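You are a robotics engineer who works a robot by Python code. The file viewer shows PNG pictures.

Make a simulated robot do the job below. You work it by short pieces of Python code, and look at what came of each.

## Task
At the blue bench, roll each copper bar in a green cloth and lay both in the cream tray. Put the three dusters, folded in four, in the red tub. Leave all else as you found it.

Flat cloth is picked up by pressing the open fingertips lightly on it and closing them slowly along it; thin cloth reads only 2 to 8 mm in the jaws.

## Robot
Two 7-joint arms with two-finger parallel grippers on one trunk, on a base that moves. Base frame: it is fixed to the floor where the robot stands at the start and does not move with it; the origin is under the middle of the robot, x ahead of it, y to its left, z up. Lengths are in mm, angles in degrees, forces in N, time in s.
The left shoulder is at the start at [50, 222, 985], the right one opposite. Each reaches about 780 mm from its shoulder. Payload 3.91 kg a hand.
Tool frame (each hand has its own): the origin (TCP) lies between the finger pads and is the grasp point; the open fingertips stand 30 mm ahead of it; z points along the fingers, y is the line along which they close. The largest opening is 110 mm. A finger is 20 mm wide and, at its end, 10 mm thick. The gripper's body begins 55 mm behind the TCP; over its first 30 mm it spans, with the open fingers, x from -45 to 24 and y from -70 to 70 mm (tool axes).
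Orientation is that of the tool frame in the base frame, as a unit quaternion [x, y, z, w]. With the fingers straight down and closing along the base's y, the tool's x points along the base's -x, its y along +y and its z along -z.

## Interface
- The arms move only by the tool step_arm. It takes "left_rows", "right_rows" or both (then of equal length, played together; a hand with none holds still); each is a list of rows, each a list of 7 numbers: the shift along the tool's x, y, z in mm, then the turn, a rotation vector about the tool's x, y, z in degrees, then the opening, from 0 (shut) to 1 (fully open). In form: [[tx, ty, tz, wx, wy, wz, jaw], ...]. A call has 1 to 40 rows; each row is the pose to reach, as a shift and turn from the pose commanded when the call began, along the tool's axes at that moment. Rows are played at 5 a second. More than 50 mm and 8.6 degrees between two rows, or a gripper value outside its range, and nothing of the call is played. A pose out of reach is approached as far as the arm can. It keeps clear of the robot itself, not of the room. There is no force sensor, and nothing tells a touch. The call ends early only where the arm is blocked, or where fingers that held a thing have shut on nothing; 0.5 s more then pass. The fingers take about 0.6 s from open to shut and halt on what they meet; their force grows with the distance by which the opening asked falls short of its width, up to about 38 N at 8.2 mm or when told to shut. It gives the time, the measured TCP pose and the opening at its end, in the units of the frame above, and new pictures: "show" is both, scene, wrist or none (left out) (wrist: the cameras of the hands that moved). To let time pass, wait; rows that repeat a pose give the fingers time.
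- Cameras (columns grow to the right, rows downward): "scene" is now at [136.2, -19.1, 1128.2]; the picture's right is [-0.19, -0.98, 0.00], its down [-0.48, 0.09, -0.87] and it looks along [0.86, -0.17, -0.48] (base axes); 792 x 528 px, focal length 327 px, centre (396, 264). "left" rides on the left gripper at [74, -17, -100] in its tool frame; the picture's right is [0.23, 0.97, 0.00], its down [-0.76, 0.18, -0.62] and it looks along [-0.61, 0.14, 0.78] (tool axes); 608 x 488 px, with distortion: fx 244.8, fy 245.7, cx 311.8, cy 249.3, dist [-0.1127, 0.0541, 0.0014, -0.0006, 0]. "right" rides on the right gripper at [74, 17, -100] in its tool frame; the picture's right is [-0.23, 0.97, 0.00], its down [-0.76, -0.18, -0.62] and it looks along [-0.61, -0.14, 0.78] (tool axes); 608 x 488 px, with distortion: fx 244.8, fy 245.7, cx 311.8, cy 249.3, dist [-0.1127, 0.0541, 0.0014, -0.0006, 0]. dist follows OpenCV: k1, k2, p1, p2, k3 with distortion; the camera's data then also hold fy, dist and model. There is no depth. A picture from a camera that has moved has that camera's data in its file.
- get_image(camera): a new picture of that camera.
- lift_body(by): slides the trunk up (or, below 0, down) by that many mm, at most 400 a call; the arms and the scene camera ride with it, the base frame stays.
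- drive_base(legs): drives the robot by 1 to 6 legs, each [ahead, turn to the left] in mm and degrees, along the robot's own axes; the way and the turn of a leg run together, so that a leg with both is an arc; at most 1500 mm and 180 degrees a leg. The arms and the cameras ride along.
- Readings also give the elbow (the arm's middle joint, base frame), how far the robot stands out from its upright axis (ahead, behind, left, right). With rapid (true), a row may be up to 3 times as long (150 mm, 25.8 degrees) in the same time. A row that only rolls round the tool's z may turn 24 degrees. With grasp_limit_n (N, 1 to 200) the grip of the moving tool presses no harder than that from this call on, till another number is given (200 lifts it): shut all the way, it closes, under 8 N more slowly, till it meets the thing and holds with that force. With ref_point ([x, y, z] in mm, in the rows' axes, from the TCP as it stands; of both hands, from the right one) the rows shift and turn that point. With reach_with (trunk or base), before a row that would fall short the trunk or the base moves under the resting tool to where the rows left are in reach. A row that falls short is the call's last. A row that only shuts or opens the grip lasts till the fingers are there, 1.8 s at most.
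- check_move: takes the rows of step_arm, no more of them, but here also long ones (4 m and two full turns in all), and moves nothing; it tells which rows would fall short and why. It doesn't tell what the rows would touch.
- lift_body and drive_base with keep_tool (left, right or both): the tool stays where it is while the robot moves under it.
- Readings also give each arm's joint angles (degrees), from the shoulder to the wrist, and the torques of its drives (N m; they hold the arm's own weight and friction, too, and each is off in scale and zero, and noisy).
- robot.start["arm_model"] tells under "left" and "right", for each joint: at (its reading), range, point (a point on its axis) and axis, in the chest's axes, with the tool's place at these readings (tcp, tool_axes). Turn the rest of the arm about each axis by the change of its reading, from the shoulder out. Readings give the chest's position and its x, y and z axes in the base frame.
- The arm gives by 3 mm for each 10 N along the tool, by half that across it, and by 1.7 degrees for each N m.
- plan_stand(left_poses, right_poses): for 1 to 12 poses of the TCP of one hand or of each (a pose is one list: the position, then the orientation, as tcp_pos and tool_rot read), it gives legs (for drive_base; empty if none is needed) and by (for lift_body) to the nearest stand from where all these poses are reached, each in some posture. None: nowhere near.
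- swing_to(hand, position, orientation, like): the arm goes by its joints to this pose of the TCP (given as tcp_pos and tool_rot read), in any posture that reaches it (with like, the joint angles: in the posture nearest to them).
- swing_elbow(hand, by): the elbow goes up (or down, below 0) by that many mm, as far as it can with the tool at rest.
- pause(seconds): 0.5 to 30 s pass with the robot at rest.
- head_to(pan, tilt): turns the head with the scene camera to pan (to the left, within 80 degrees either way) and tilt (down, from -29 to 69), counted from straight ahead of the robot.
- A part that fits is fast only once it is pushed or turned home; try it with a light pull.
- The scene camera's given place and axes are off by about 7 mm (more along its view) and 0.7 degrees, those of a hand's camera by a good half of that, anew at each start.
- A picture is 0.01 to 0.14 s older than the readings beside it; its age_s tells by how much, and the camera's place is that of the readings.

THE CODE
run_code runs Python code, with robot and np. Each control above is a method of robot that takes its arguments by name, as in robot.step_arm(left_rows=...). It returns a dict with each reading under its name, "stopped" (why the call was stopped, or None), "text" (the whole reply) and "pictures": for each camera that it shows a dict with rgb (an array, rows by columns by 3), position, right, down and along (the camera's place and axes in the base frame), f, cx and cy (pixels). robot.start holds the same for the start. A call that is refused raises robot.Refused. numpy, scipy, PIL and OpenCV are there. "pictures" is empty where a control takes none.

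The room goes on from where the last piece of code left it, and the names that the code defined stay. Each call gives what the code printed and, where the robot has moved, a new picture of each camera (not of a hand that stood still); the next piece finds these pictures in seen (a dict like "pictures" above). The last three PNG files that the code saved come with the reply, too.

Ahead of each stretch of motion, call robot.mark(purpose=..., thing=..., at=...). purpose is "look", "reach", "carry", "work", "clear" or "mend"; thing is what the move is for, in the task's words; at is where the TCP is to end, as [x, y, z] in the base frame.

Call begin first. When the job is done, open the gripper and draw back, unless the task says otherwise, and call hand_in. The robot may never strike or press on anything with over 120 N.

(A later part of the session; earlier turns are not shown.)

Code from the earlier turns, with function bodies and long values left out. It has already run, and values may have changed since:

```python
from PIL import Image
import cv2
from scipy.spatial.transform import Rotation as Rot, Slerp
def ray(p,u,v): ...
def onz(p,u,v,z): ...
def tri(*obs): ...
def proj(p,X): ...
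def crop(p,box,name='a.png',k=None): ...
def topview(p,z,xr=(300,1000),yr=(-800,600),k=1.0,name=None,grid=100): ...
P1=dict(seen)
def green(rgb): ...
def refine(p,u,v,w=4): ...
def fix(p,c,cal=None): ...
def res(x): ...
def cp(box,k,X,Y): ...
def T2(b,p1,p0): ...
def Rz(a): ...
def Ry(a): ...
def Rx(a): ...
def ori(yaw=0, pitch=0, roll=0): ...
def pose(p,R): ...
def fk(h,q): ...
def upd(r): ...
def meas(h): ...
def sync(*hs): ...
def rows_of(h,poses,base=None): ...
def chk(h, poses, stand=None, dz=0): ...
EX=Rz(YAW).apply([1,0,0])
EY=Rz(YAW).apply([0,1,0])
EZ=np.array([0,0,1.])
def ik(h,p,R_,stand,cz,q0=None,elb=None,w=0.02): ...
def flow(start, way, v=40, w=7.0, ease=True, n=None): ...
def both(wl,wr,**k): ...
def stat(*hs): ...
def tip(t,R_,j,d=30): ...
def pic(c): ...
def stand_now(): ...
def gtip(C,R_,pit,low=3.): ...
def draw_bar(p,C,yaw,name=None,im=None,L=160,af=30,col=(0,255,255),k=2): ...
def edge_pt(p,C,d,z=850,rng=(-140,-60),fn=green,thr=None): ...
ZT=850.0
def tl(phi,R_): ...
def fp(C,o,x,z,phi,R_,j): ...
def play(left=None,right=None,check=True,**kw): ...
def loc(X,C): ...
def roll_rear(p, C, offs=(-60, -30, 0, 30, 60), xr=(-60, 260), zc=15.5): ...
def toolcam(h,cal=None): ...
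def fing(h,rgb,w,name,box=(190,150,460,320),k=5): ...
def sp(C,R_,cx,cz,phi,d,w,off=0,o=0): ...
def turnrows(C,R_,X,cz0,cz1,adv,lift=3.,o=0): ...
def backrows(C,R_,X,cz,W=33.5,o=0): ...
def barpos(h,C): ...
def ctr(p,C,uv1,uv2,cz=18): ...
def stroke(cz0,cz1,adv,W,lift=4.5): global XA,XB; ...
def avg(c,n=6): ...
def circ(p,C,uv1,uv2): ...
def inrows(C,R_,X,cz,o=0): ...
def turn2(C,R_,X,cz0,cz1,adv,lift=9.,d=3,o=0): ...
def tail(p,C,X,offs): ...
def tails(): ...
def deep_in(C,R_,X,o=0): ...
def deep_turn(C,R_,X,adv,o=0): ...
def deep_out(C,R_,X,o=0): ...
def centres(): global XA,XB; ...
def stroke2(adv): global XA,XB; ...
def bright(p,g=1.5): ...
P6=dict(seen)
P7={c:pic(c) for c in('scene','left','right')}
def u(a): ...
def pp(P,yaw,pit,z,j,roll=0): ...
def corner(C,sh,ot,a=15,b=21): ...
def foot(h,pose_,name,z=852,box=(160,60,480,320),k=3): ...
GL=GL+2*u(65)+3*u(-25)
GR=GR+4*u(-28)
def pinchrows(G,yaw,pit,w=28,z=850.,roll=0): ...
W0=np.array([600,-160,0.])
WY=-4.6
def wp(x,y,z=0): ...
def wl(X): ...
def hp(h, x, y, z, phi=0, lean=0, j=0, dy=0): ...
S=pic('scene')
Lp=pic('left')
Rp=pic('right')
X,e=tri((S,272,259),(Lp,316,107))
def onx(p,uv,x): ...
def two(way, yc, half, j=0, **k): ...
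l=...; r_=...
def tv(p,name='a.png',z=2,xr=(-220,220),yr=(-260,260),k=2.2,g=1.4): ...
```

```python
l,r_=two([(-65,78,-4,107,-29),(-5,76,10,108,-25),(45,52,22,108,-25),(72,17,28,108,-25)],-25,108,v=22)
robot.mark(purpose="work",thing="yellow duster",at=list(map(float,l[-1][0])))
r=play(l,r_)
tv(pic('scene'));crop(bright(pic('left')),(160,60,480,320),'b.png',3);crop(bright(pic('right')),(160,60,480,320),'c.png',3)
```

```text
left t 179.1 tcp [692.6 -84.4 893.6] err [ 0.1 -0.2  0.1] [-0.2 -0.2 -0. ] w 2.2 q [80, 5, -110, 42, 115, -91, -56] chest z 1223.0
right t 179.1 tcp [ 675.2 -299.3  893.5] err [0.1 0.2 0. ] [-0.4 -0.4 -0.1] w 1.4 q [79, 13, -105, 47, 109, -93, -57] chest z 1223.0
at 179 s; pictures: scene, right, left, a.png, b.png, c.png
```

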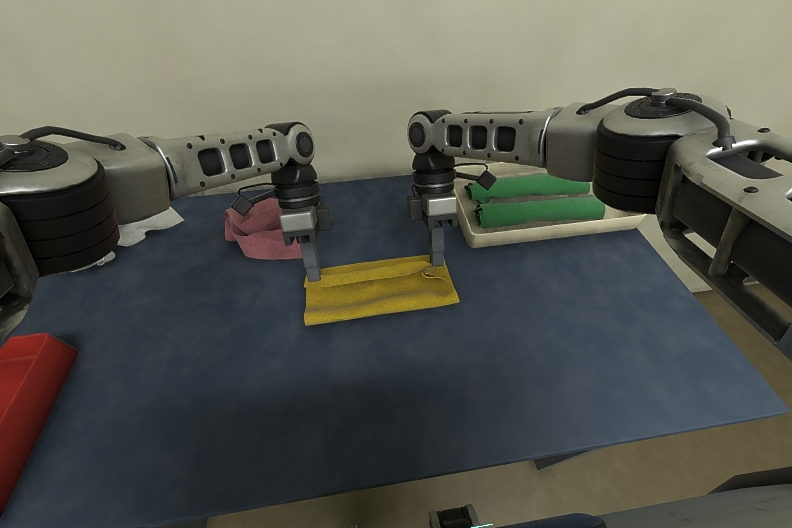

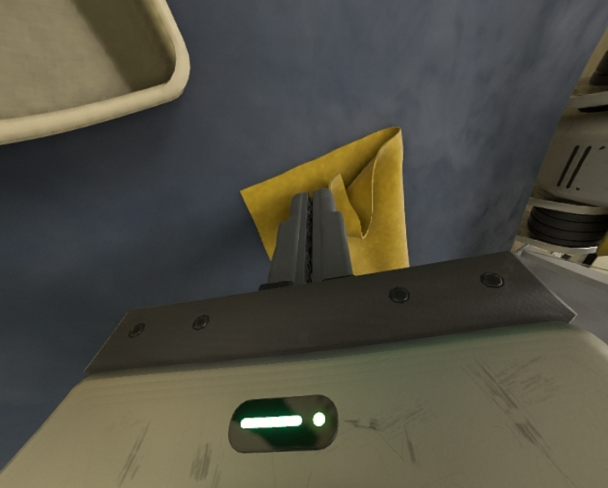

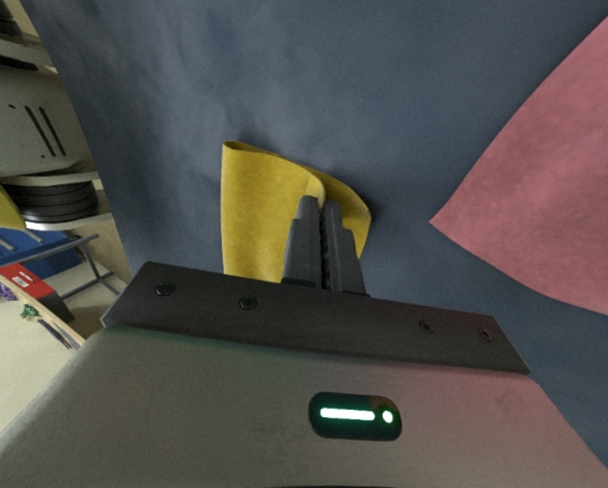

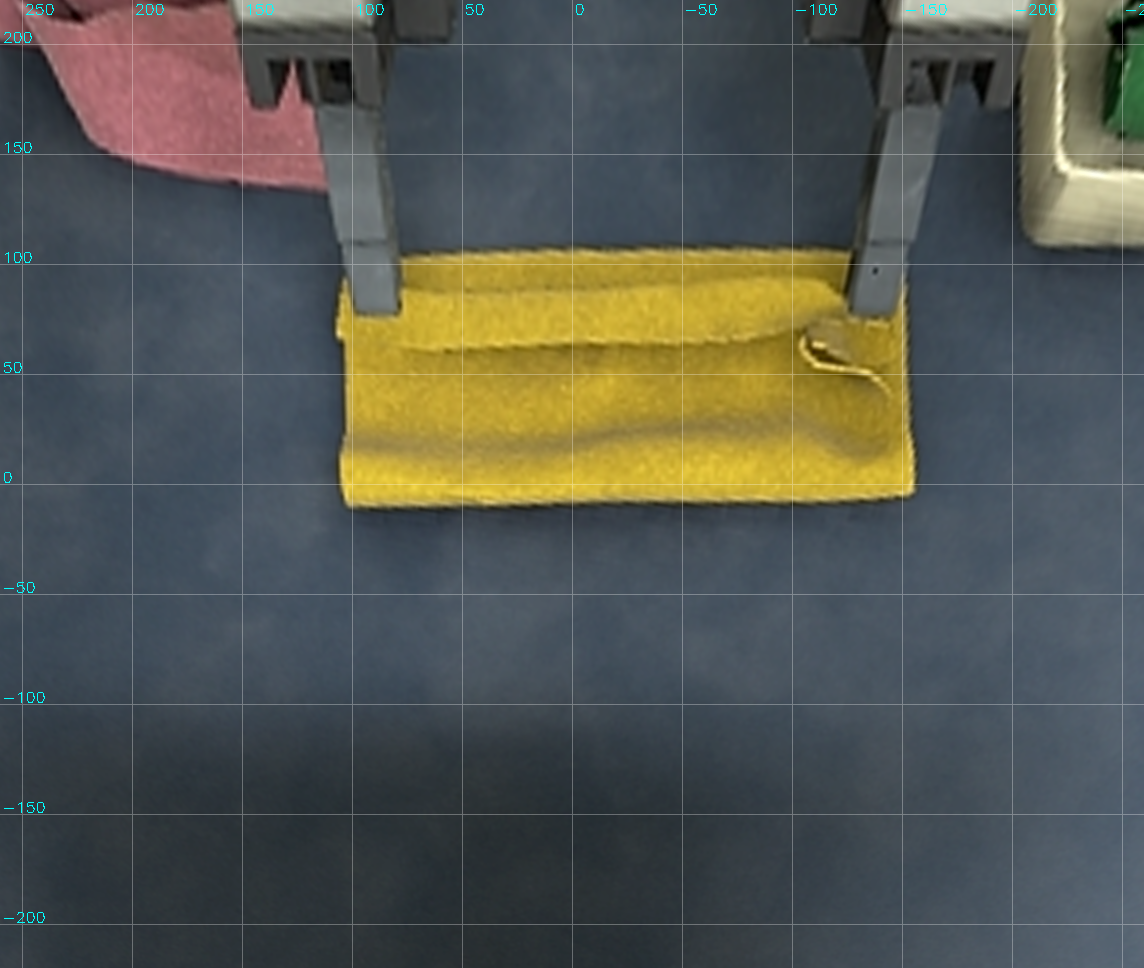

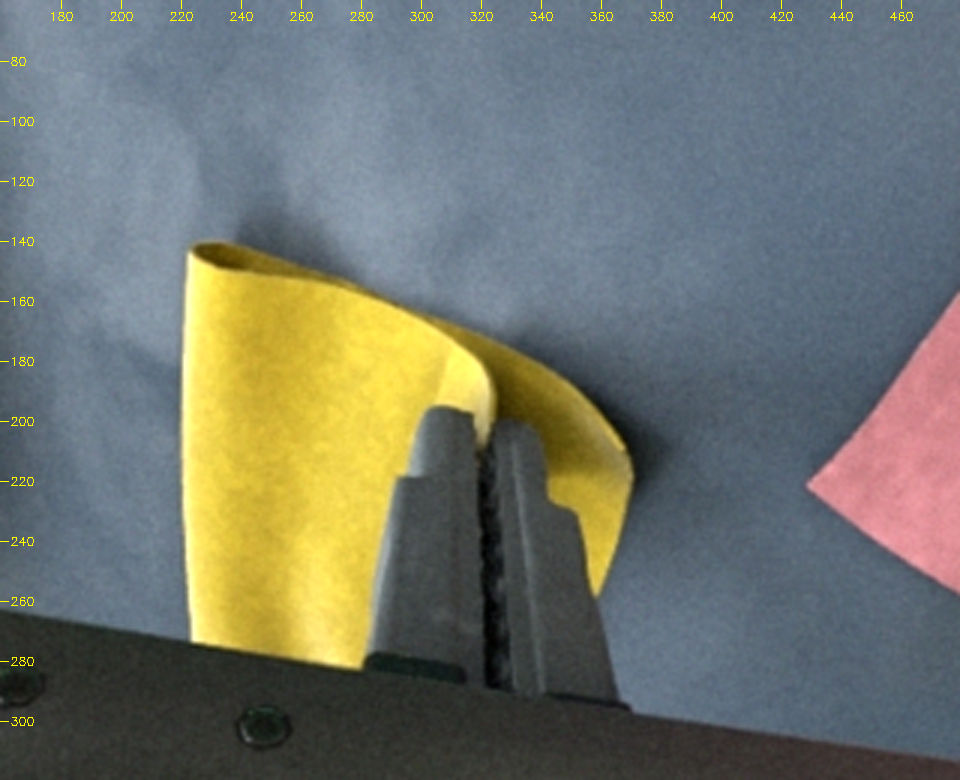

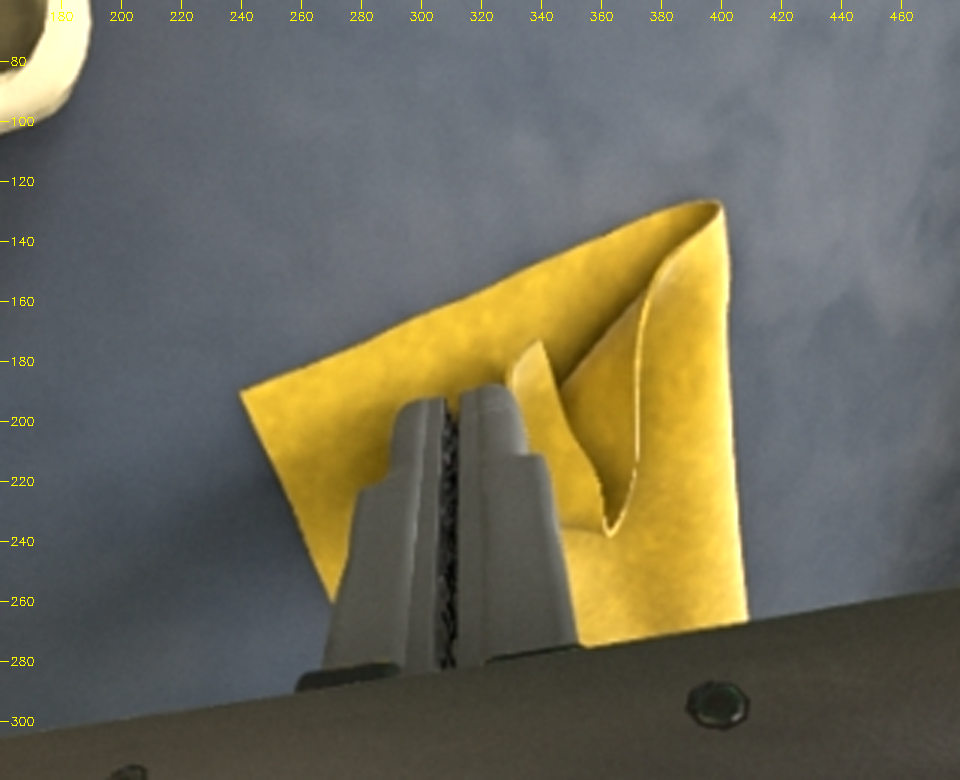

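```python
def both_rows(way,yc,half):
    return [hp('left',x,yc+half,z,ph,0,j) for x,z,ph,j in way],[hp('right',x,yc-half,z,ph,0,j) for x,z,ph,j in way]
l,r_=both_rows([(64,16,28,0),(67,18,27,12),(73,19,24,22),(84,18,19,24),(98,18,13,24),(110,24,8,24),(116,45,4,24),(112,75,0,24)],-25,108)
robot.mark(purpose="clear",thing="yellow duster",at=list(map(float,l[-1][0])))
r=play(l,r_);sync()
tv(pic('scene'));crop(bright(pic('left')),(160,60,480,320),'b.png',3);crop(bright(pic('right')),(160,60,480,320),'c.png',3)
```

```text
left t 181.2 tcp [718.2 -86.3 955. ] err [-0.1 -0.1  0. ] [-0.  -0.3  0.4] w 25.2 q [96, 18, -115, 77, 101, -69, -33] chest z 1223.0
right t 181.2 tcp [ 700.5 -301.5  954.9] err [-0.5  0.1 -0.1] [-0.2 -0.3 -0.2] w 22.3 q [92, 27, -108, 81, 94, -73, -37] chest z 1223.0
at 181 s; pictures: scene, right, left, a.png, b.png, c.png
```

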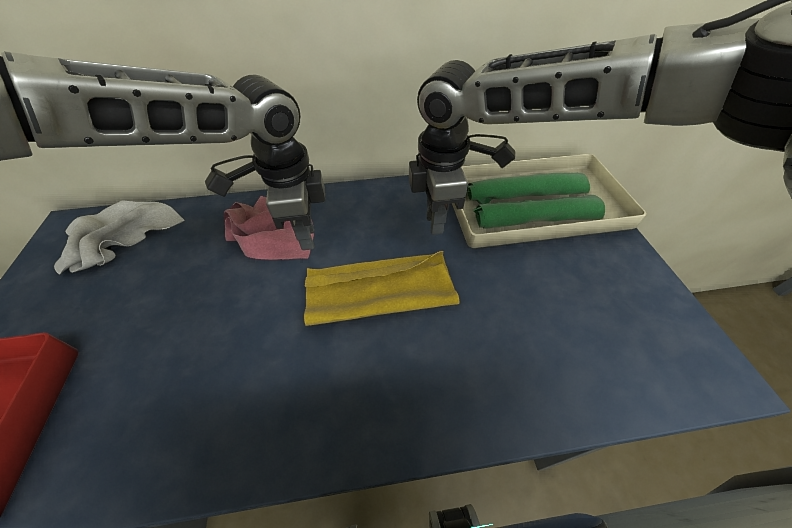

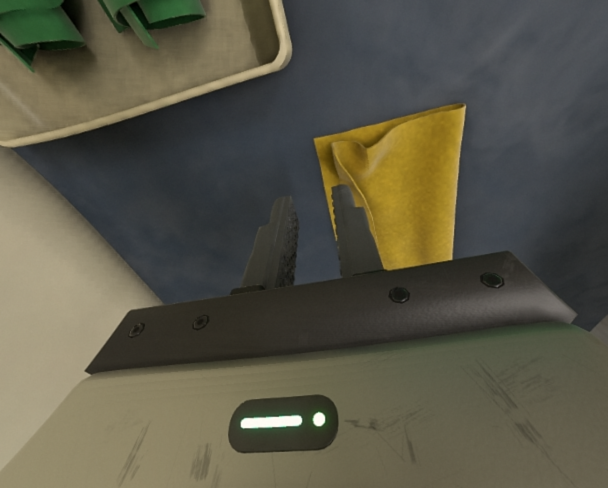

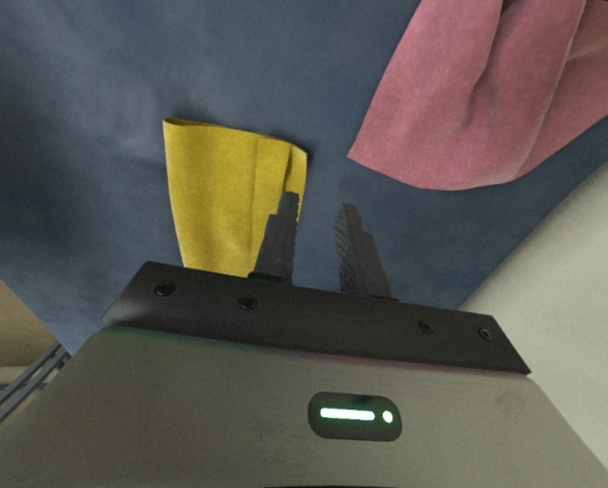

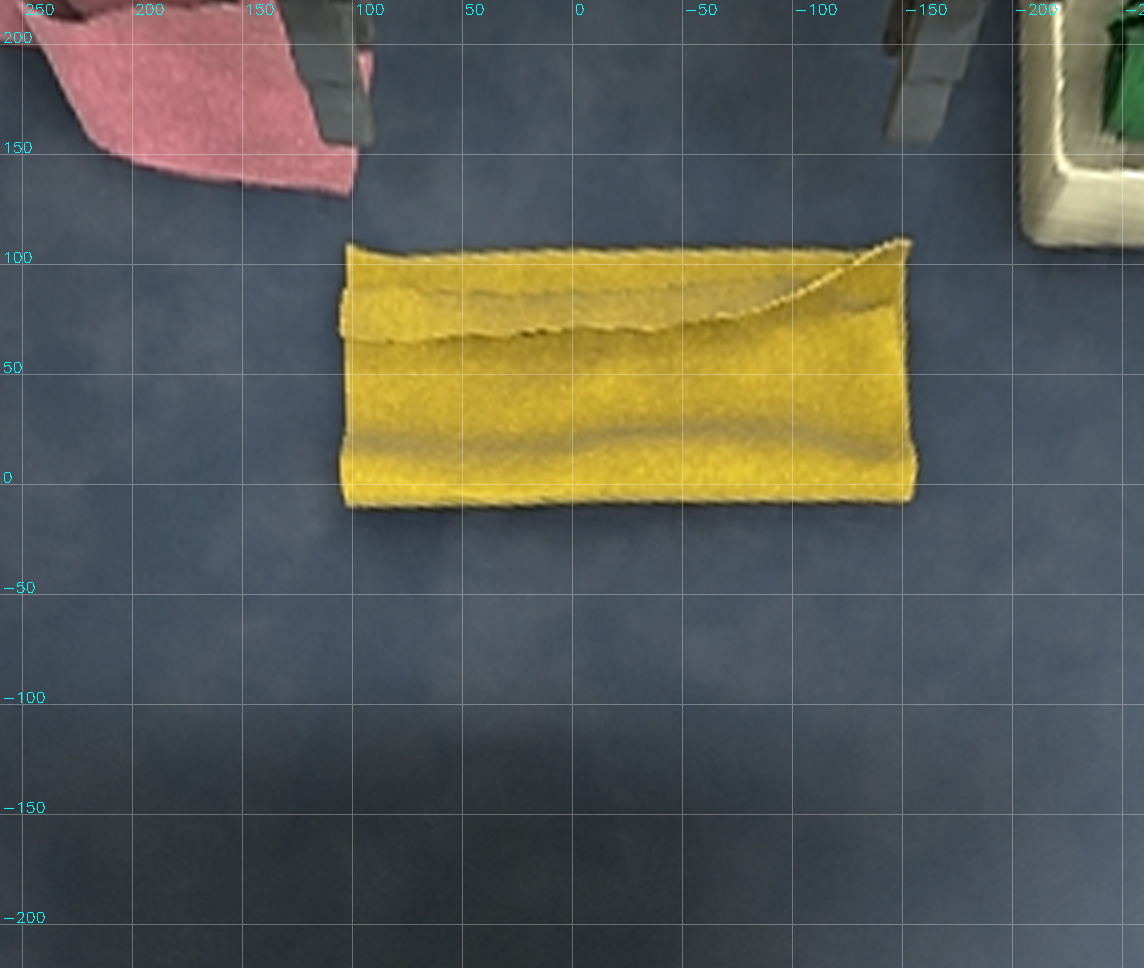

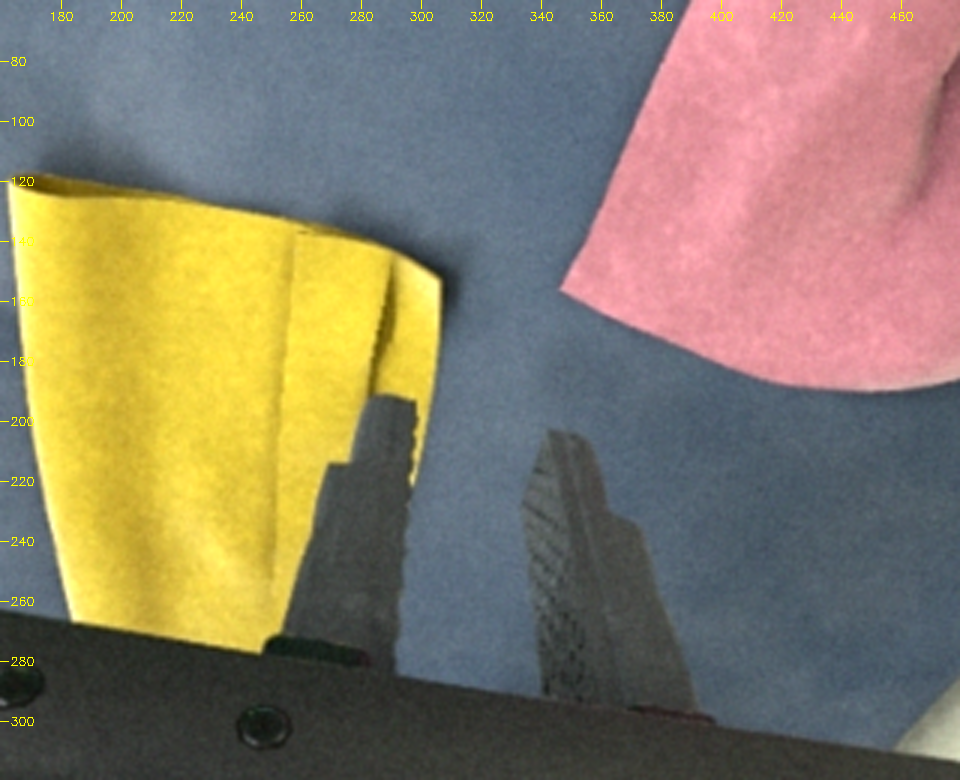

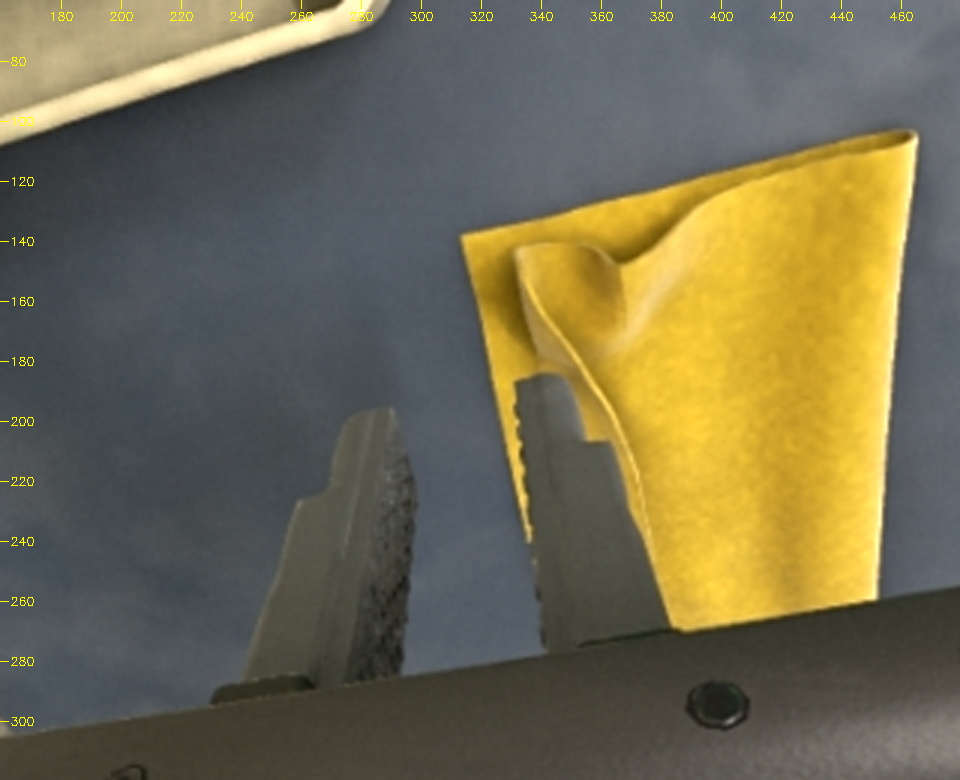

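```python
S=pic('scene');Lp=pic('left');Rp=pic('right')
def sect(p,uv,z): return wl(onz(p,*uv,ZT+z))
for z in(4,7,10,14):
    print(z,'L',[sect(Lp,uv,z) for uv in[(258,137),(253,200),(250,255)]],'R',[sect(Rp,uv,z) for uv in[(367,202),(377,240)]])
    o=np.array(S['position'])
    print('   S',[wl(o+(wp(x,y,2)-o)*(ZT+z-o[2])/(ZT+2-o[2])) for x,y in[(65,105),(66,60),(71,0),(73,-50),(88,-100)]])
print(wl(Lp['position']),wl(Rp['position']))
```

```text
4 L [array([ 63.2, 100.9,   4. ]), array([64.8, 43.8,  4. ]), array([ 67.5, -23.9,   4. ])] R [array([ 70.7, -88.8,   4. ]), array([ 64.9, -43.3,   4. ])]
   S [array([ 63.6, 104.5,   4. ]), array([64.6, 59.7,  4. ]), array([69.5, -0.1,  4. ]), array([ 71.5, -49.8,   4. ]), array([ 86.5, -99.6,   4. ])]
7 L [array([ 63.6, 101.8,   7. ]), array([65.2, 45.5,  7. ]), array([ 67.9, -21.2,   7. ])] R [array([ 71. , -90.5,   7. ]), array([ 65.3, -45.7,   7. ])]
   S [array([ 61.4, 103.8,   7. ]), array([62.4, 59.2,  7. ]), array([67.3, -0.1,  7. ]), array([ 69.3, -49.6,   7. ]), array([ 84.2, -99.1,   7. ])]
10 L [array([ 64.1, 102.6,  10. ]), array([65.7, 47.2, 10. ]), array([ 68.3, -18.5,  10. ])] R [array([ 71.4, -92.2,  10. ]), array([ 65.7, -48. ,  10. ])]
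   S [array([ 59.3, 103. ,  10. ]), array([60.2, 58.8, 10. ]), array([65.2, -0.2, 10. ]), array([ 67.1, -49.4,  10. ]), array([ 81.9, -98.5,  10. ])]
14 L [array([ 64.7, 103.7,  14. ]), array([66.2, 49.4, 14. ]), array([ 68.8, -14.9,  14. ])] R [array([ 71.8, -94.4,  14. ]), array([ 66.3, -51.2,  14. ])]
   S [array([ 56.4, 102.1,  14. ]), array([57.4, 58.2, 14. ]), array([62.2, -0.3, 14. ]), array([ 64.2, -49. ,  14. ]), array([ 78.8, -97.8,  14. ])]
[ 93.  158.7 207.7] [  92.9 -201.5  205.4]
at 181 s; pictures: none, as the robot has not moved
```

```python
def yp(x,y,z,j,pit=0,yaw=0): return tip(wp(x,y,z+10*abs(np.sin(np.radians(pit)))),ori(WY+yaw,pit),j)
l,r_=both([yp(70,70,55,50,0,-40),yp(30,55,25,64),yp(28,55,4.0,64)],[yp(85,-120,55,50,0,40),yp(50,-103,28,64),yp(48,-103,4.5,64)])
robot.mark(purpose="mend",thing="yellow duster",at=list(map(float,yp(115,55,4,64)[0])))
r=play(l,r_)
l=[yp(x,55,4.0,64) for x in(38,48,58,68)];r_=[yp(x,-103,4.5,64) for x in(58,68,78,88)]
r=play(l,r_)
crop(bright(pic('left')),(140,60,500,320),'b.png',3);crop(bright(pic('right')),(140,60,500,320),'c.png',3)
```

```text
left t 184.8 tcp [ 632.1 -107.1  883.9] err [-0.2  0.3 -0.1] [ 0.   0.2 -0.2] w 64.1 q [95, 15, -125, 92, 94, -56, 75] chest z 1222.4
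right t 184.8 tcp [ 639.7 -266.1  884.4] err [ 0.1  0.4 -0.1] [-0.2  0.2  0.2] w 63.4 q [86, 26, -113, 91, 86, -66, 67] chest z 1222.4
left t 185.9 tcp [ 671.7 -110.7  884.6] err [-0.5 -0.1  0.6] [-0.1  0.2 -0.3] w 64.1 q [92, 13, -123, 82, 98, -59, 66] chest z 1222.4
right t 185.9 tcp [ 678.9 -269.1  884.6] err [-0.6  0.6  0.1] [-0.2  0.4  0.2] w 63.4 q [85, 22, -111, 80, 89, -67, 58] chest z 1222.4
at 186 s; pictures: scene, right, left, b.png, c.png
```

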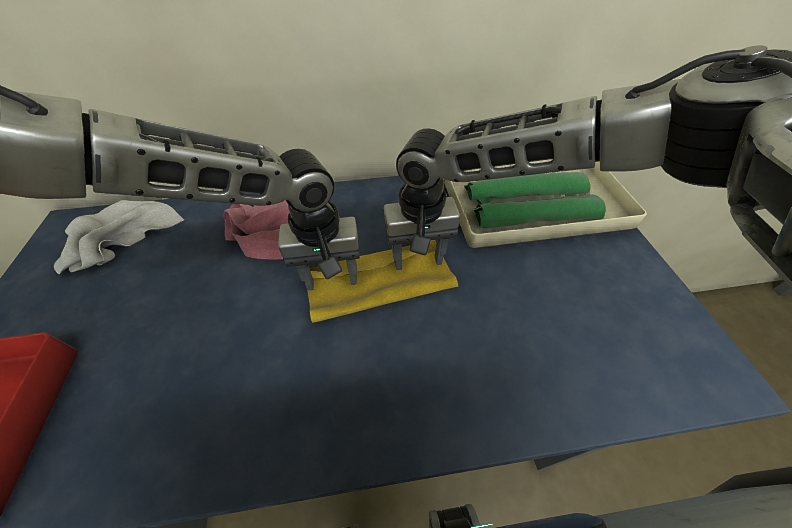

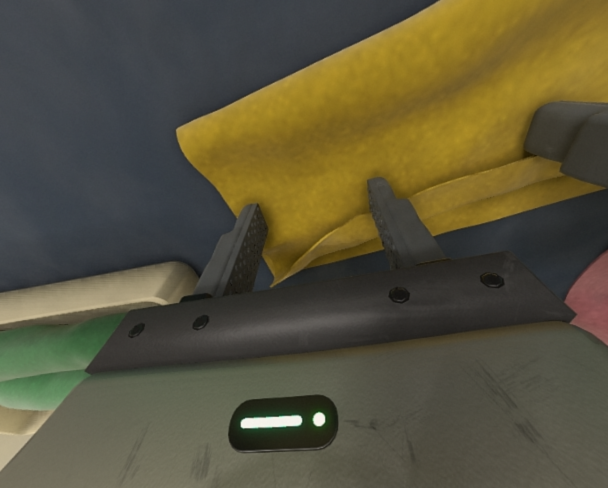

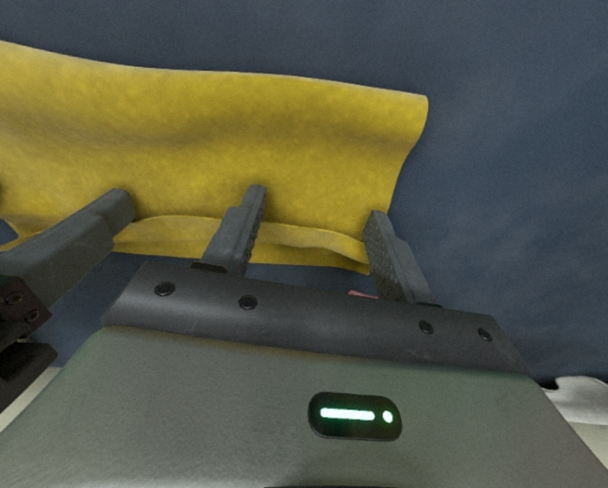

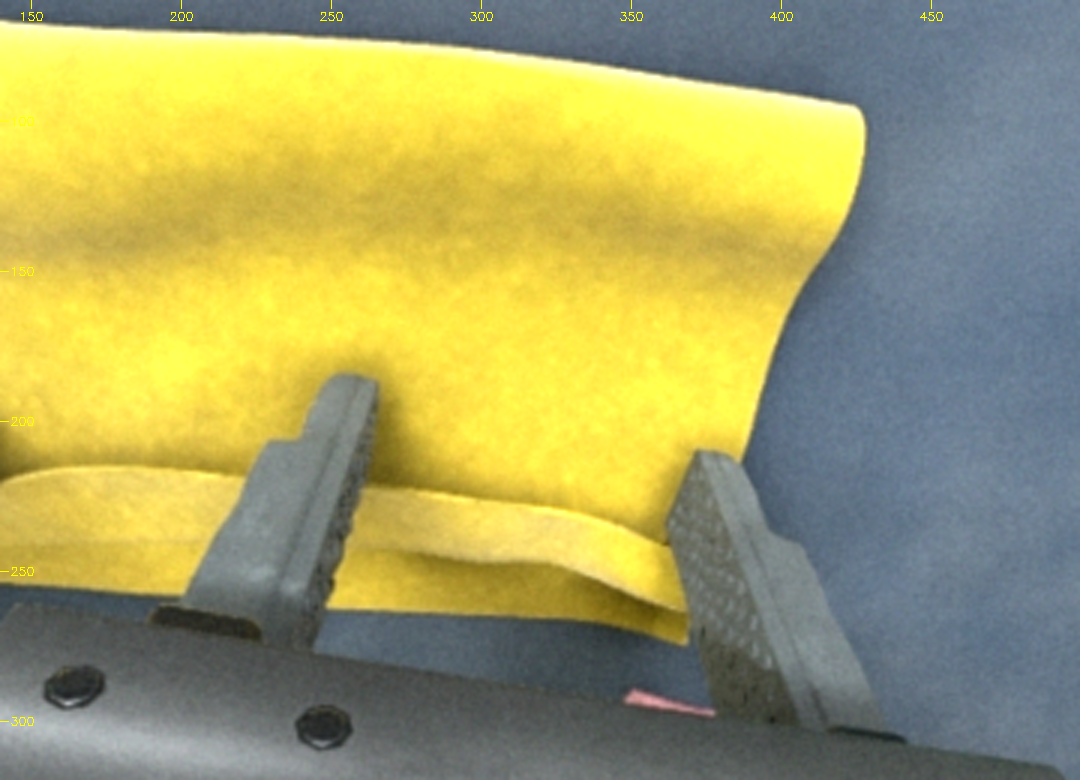

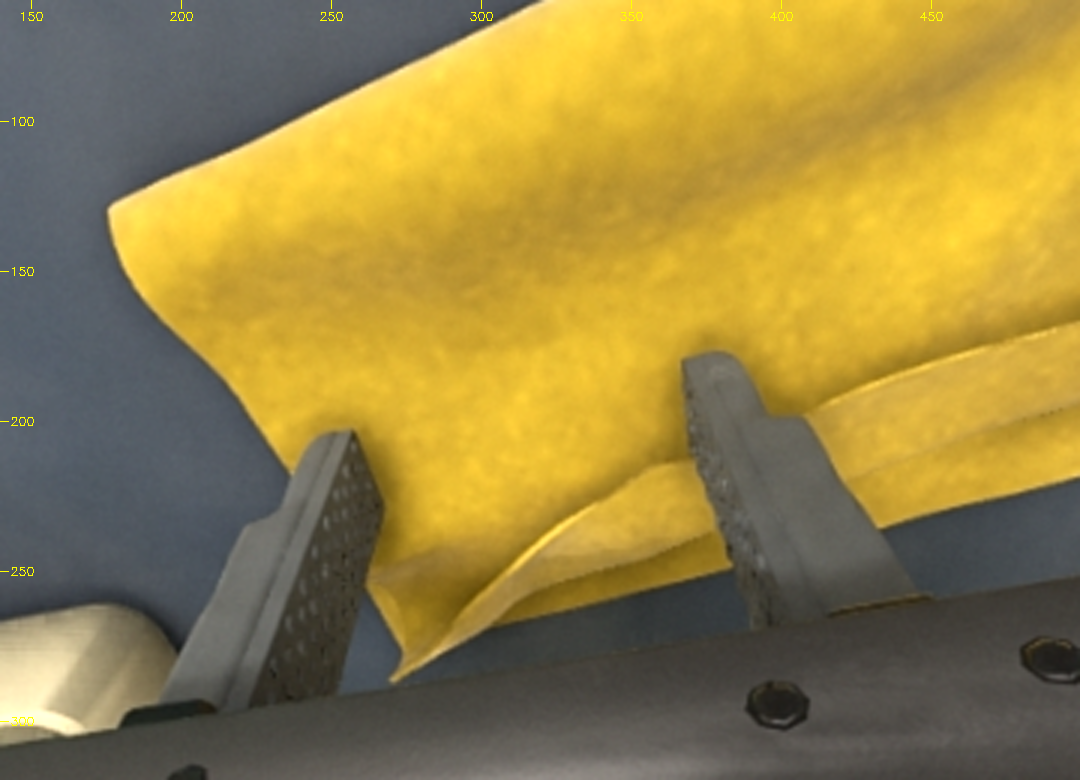

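```python
r=play([yp(68,55,1.5,64)],None)
r=play(None,[yp(x,-103,4.8,64) for x in(96,104,112,120,128,136)])
crop(bright(pic('left'),1.2),(100,60,500,320),'b.png',3);crop(bright(pic('right'),1.2),(140,60,608,320),'c.png',3);tv(pic('scene'));
```

```text
left t 186.5 tcp [ 672.3 -110.7  882.6] err [ 0.1 -0.1  1.1] [ 0.   0.2 -0.2] w 64.1 q [92, 13, -123, 81, 98, -58, 66] chest z 1222.5
right t 188.0 tcp [ 727.  -272.9  885.1] err [-0.3  0.7  0.3] [-0.2  0.2  0.2] w 63.4 q [83, 16, -109, 64, 93, -69, 48] chest z 1222.4
at 188 s; pictures: scene, right, b.png, c.png, a.png
```

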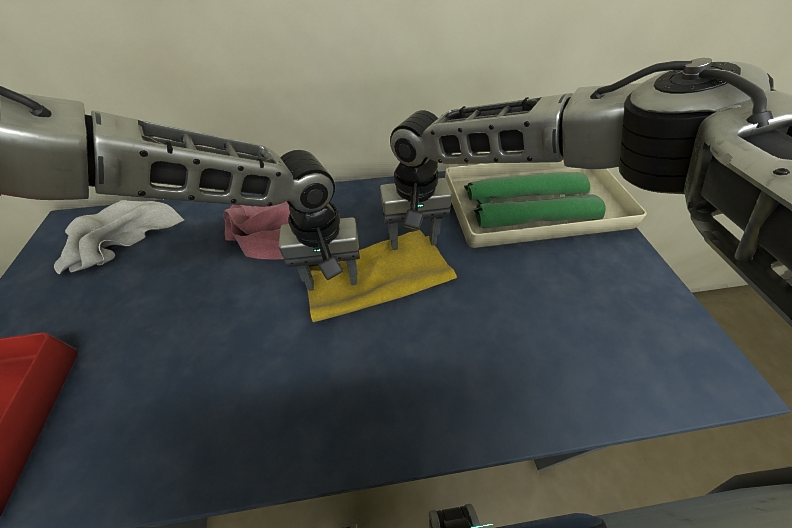

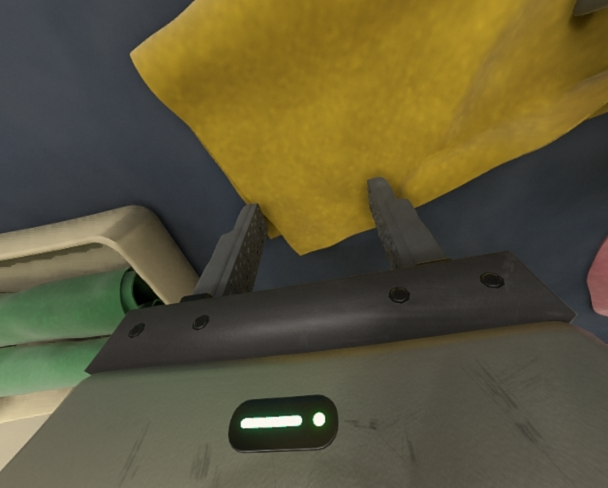

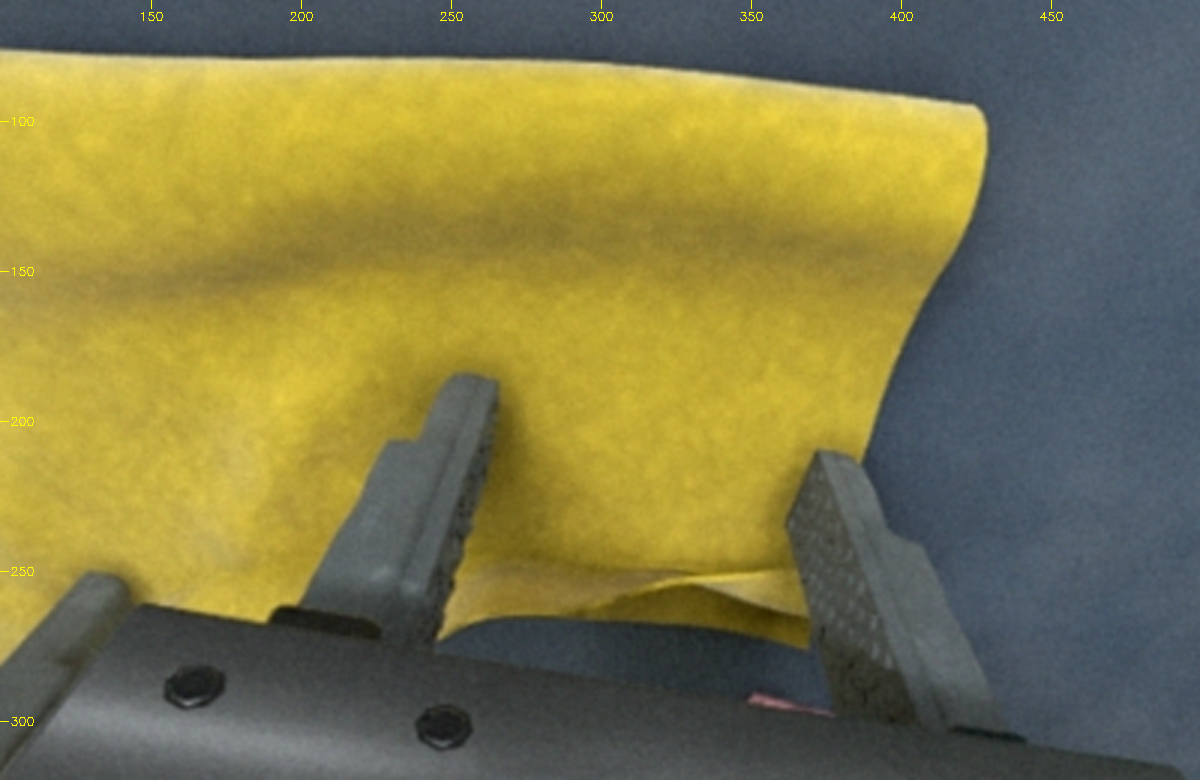

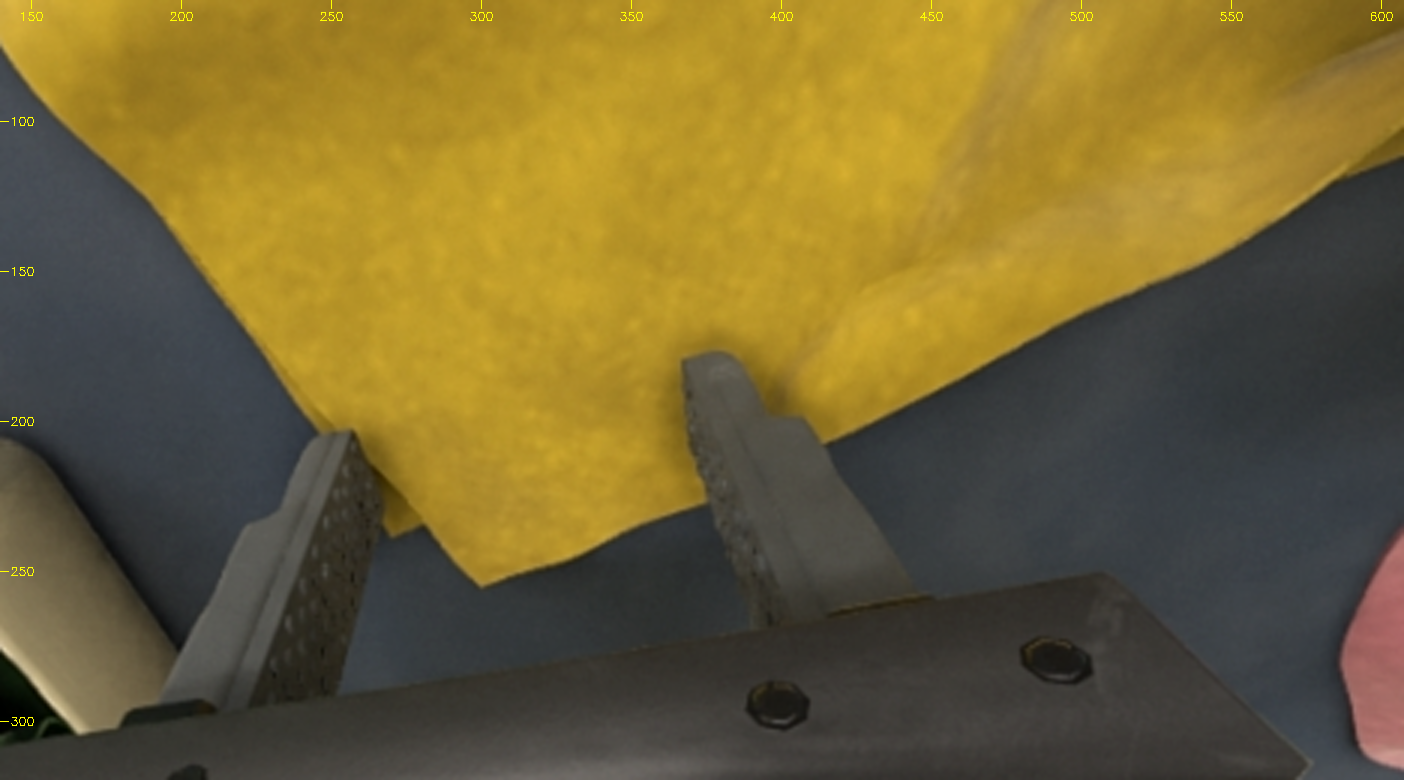

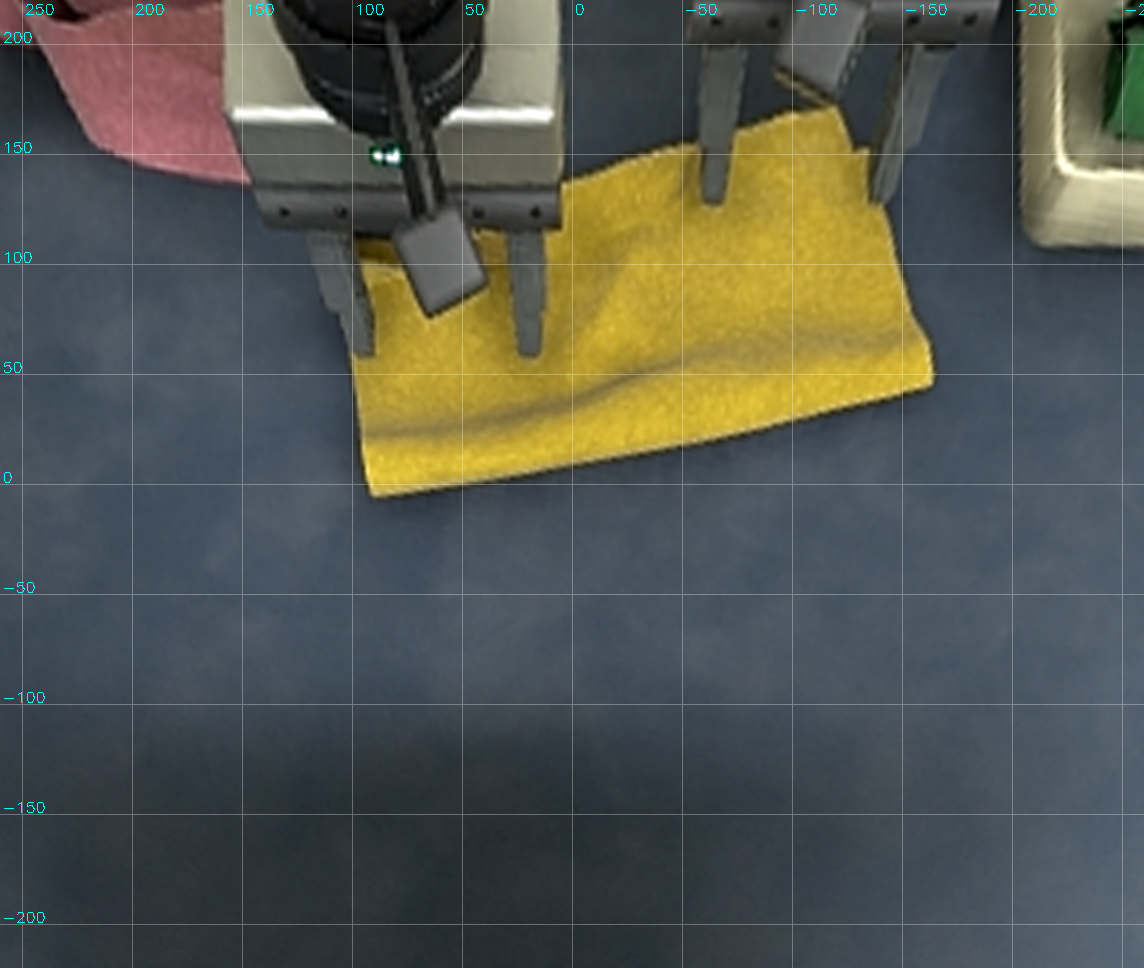

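```python
r=play([yp(68,55,1.5,64),yp(68,54,5.0,64)],[yp(136,-103,1.5,64)]*2,quiet=True)
r=play([yp(x,53,5.0,64) for x in(76,84,92,100,108,116)],None)
crop(bright(pic('left'),1.2),(100,60,500,320),'b.png',3);tv(pic('scene'));
```

```text
left t 190.7 tcp [ 718.8 -117.   885.3] err [-1.1 -0.5  0.3] [-0.1  0.2 -0.3] w 64.1 q [89, 9, -120, 66, 102, -62, 54] chest z 1222.7
at 191 s; pictures: scene, left, b.png, a.png
```

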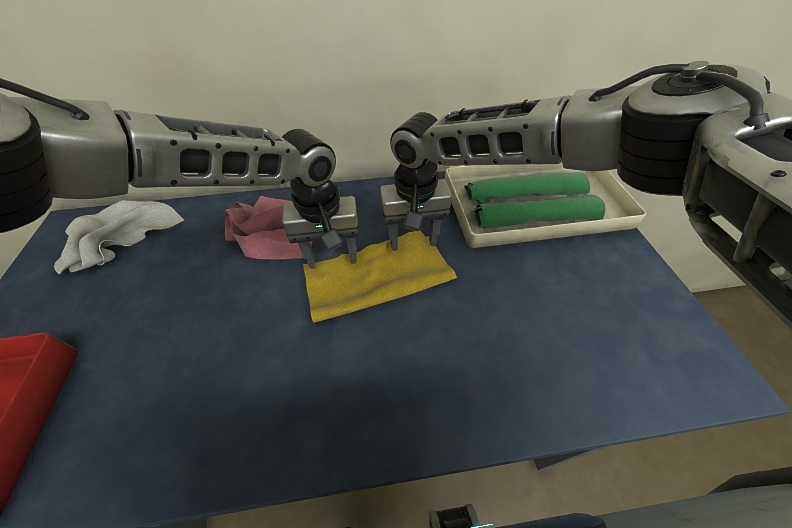

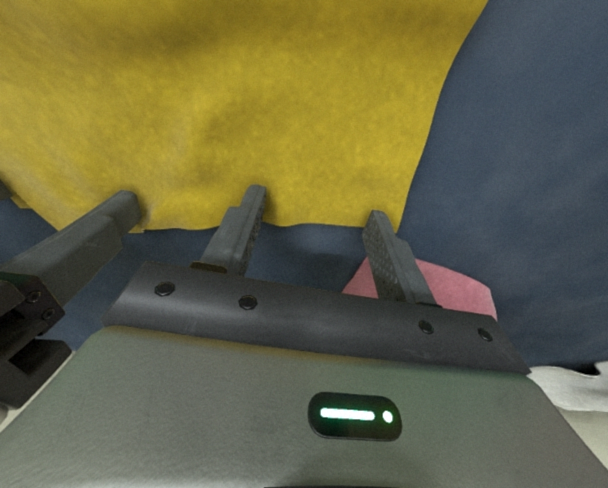

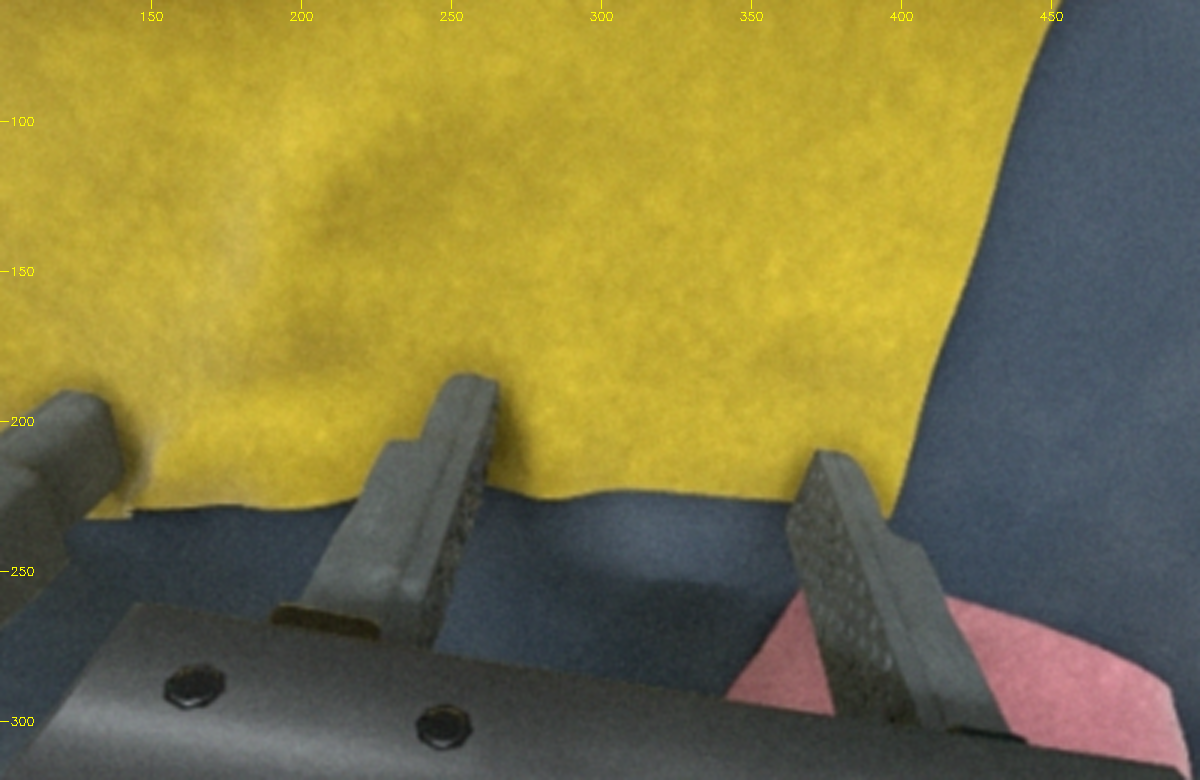

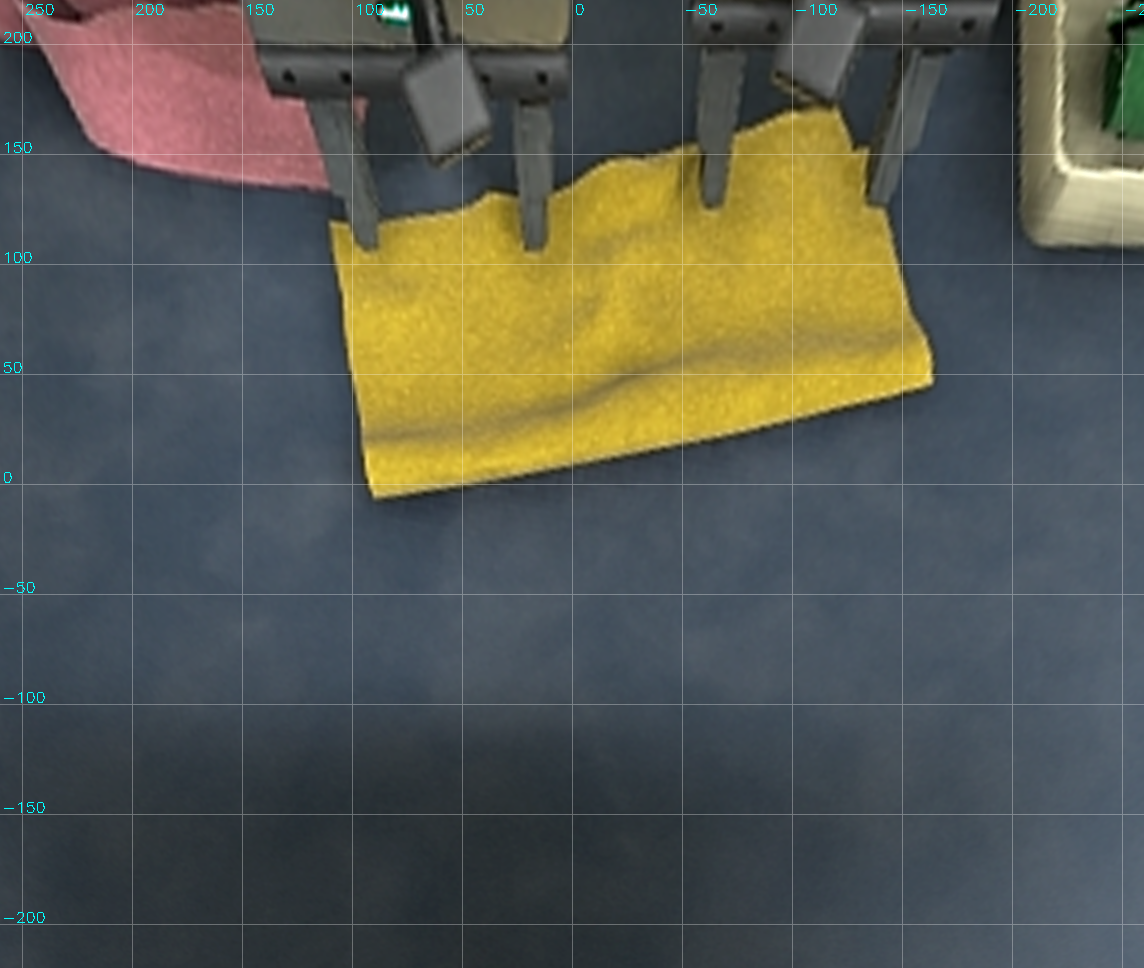

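```python
S1=fix(P1['scene'],'scene')
X,e=tri((S1,201.5,204.5),(fix(P6['left'],'left'),292,73),(fix(P7['left'],'left'),246,60));print('tub corner',X,e)
ZR=X[2]
TB=np.array([onz(S1,a,b,ZR) for a,b in[(23,307),(160.5,300.5),(202.5,203),(96,208)]]);print(TB,TB.mean(0),[np.linalg.norm(TB[i]-TB[i-1]) for i in range(4)])
print('floor corner',onz(S1,117.5,230,853))
l,r_=both([yp(112,50,30,60),yp(77,-25,32,52,0,11.3),yp(77,-25,22,52,0,11.3)],[yp(134,-105,35,60),yp(95,-200,85,40,0,25),yp(60,-270,100,28,0,40)])
robot.mark(purpose="reach",thing="yellow duster",at=list(map(float,l[-1][0])))
r=play(l,r_);sync()
tv(pic('scene'));foot('left',yp(77,-25,0,52,0,11.3),'b.png',853,(0,0,608,320),2);
```

```text
tub corner [639.8 289.6 904.1] [2.4, 1.5, 2.2]
[[443.4 505.8 904.1]
 [425.  305.2 904.1]
 [642.7 290.7 904.1]
 [659.  488.7 904.1]] [542.5 397.6 904.1] [np.float64(216.236022399802), np.float64(201.4270496965958), np.float64(218.17066214215936), np.float64(198.66606862551984)]
floor corner [649.2 479.6 853. ]
left t 192.9 tcp [ 674.7 -191.2  902.2] err [-0.  -0.1  0.2] [ 0.   0.  -0.5] w 52.2 q [92, -1, -121, 69, 104, -62, 76] chest z 1221.7
right t 192.9 tcp [ 638.9 -433.4  980.4] err [0.7 0.5 0.4] [0.  0.3 0.3] w 29.5 q [98, 53, -111, 98, 93, -75, 3] chest z 1221.7
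at 193 s; pictures: scene, right, left, a.png, b.png
```

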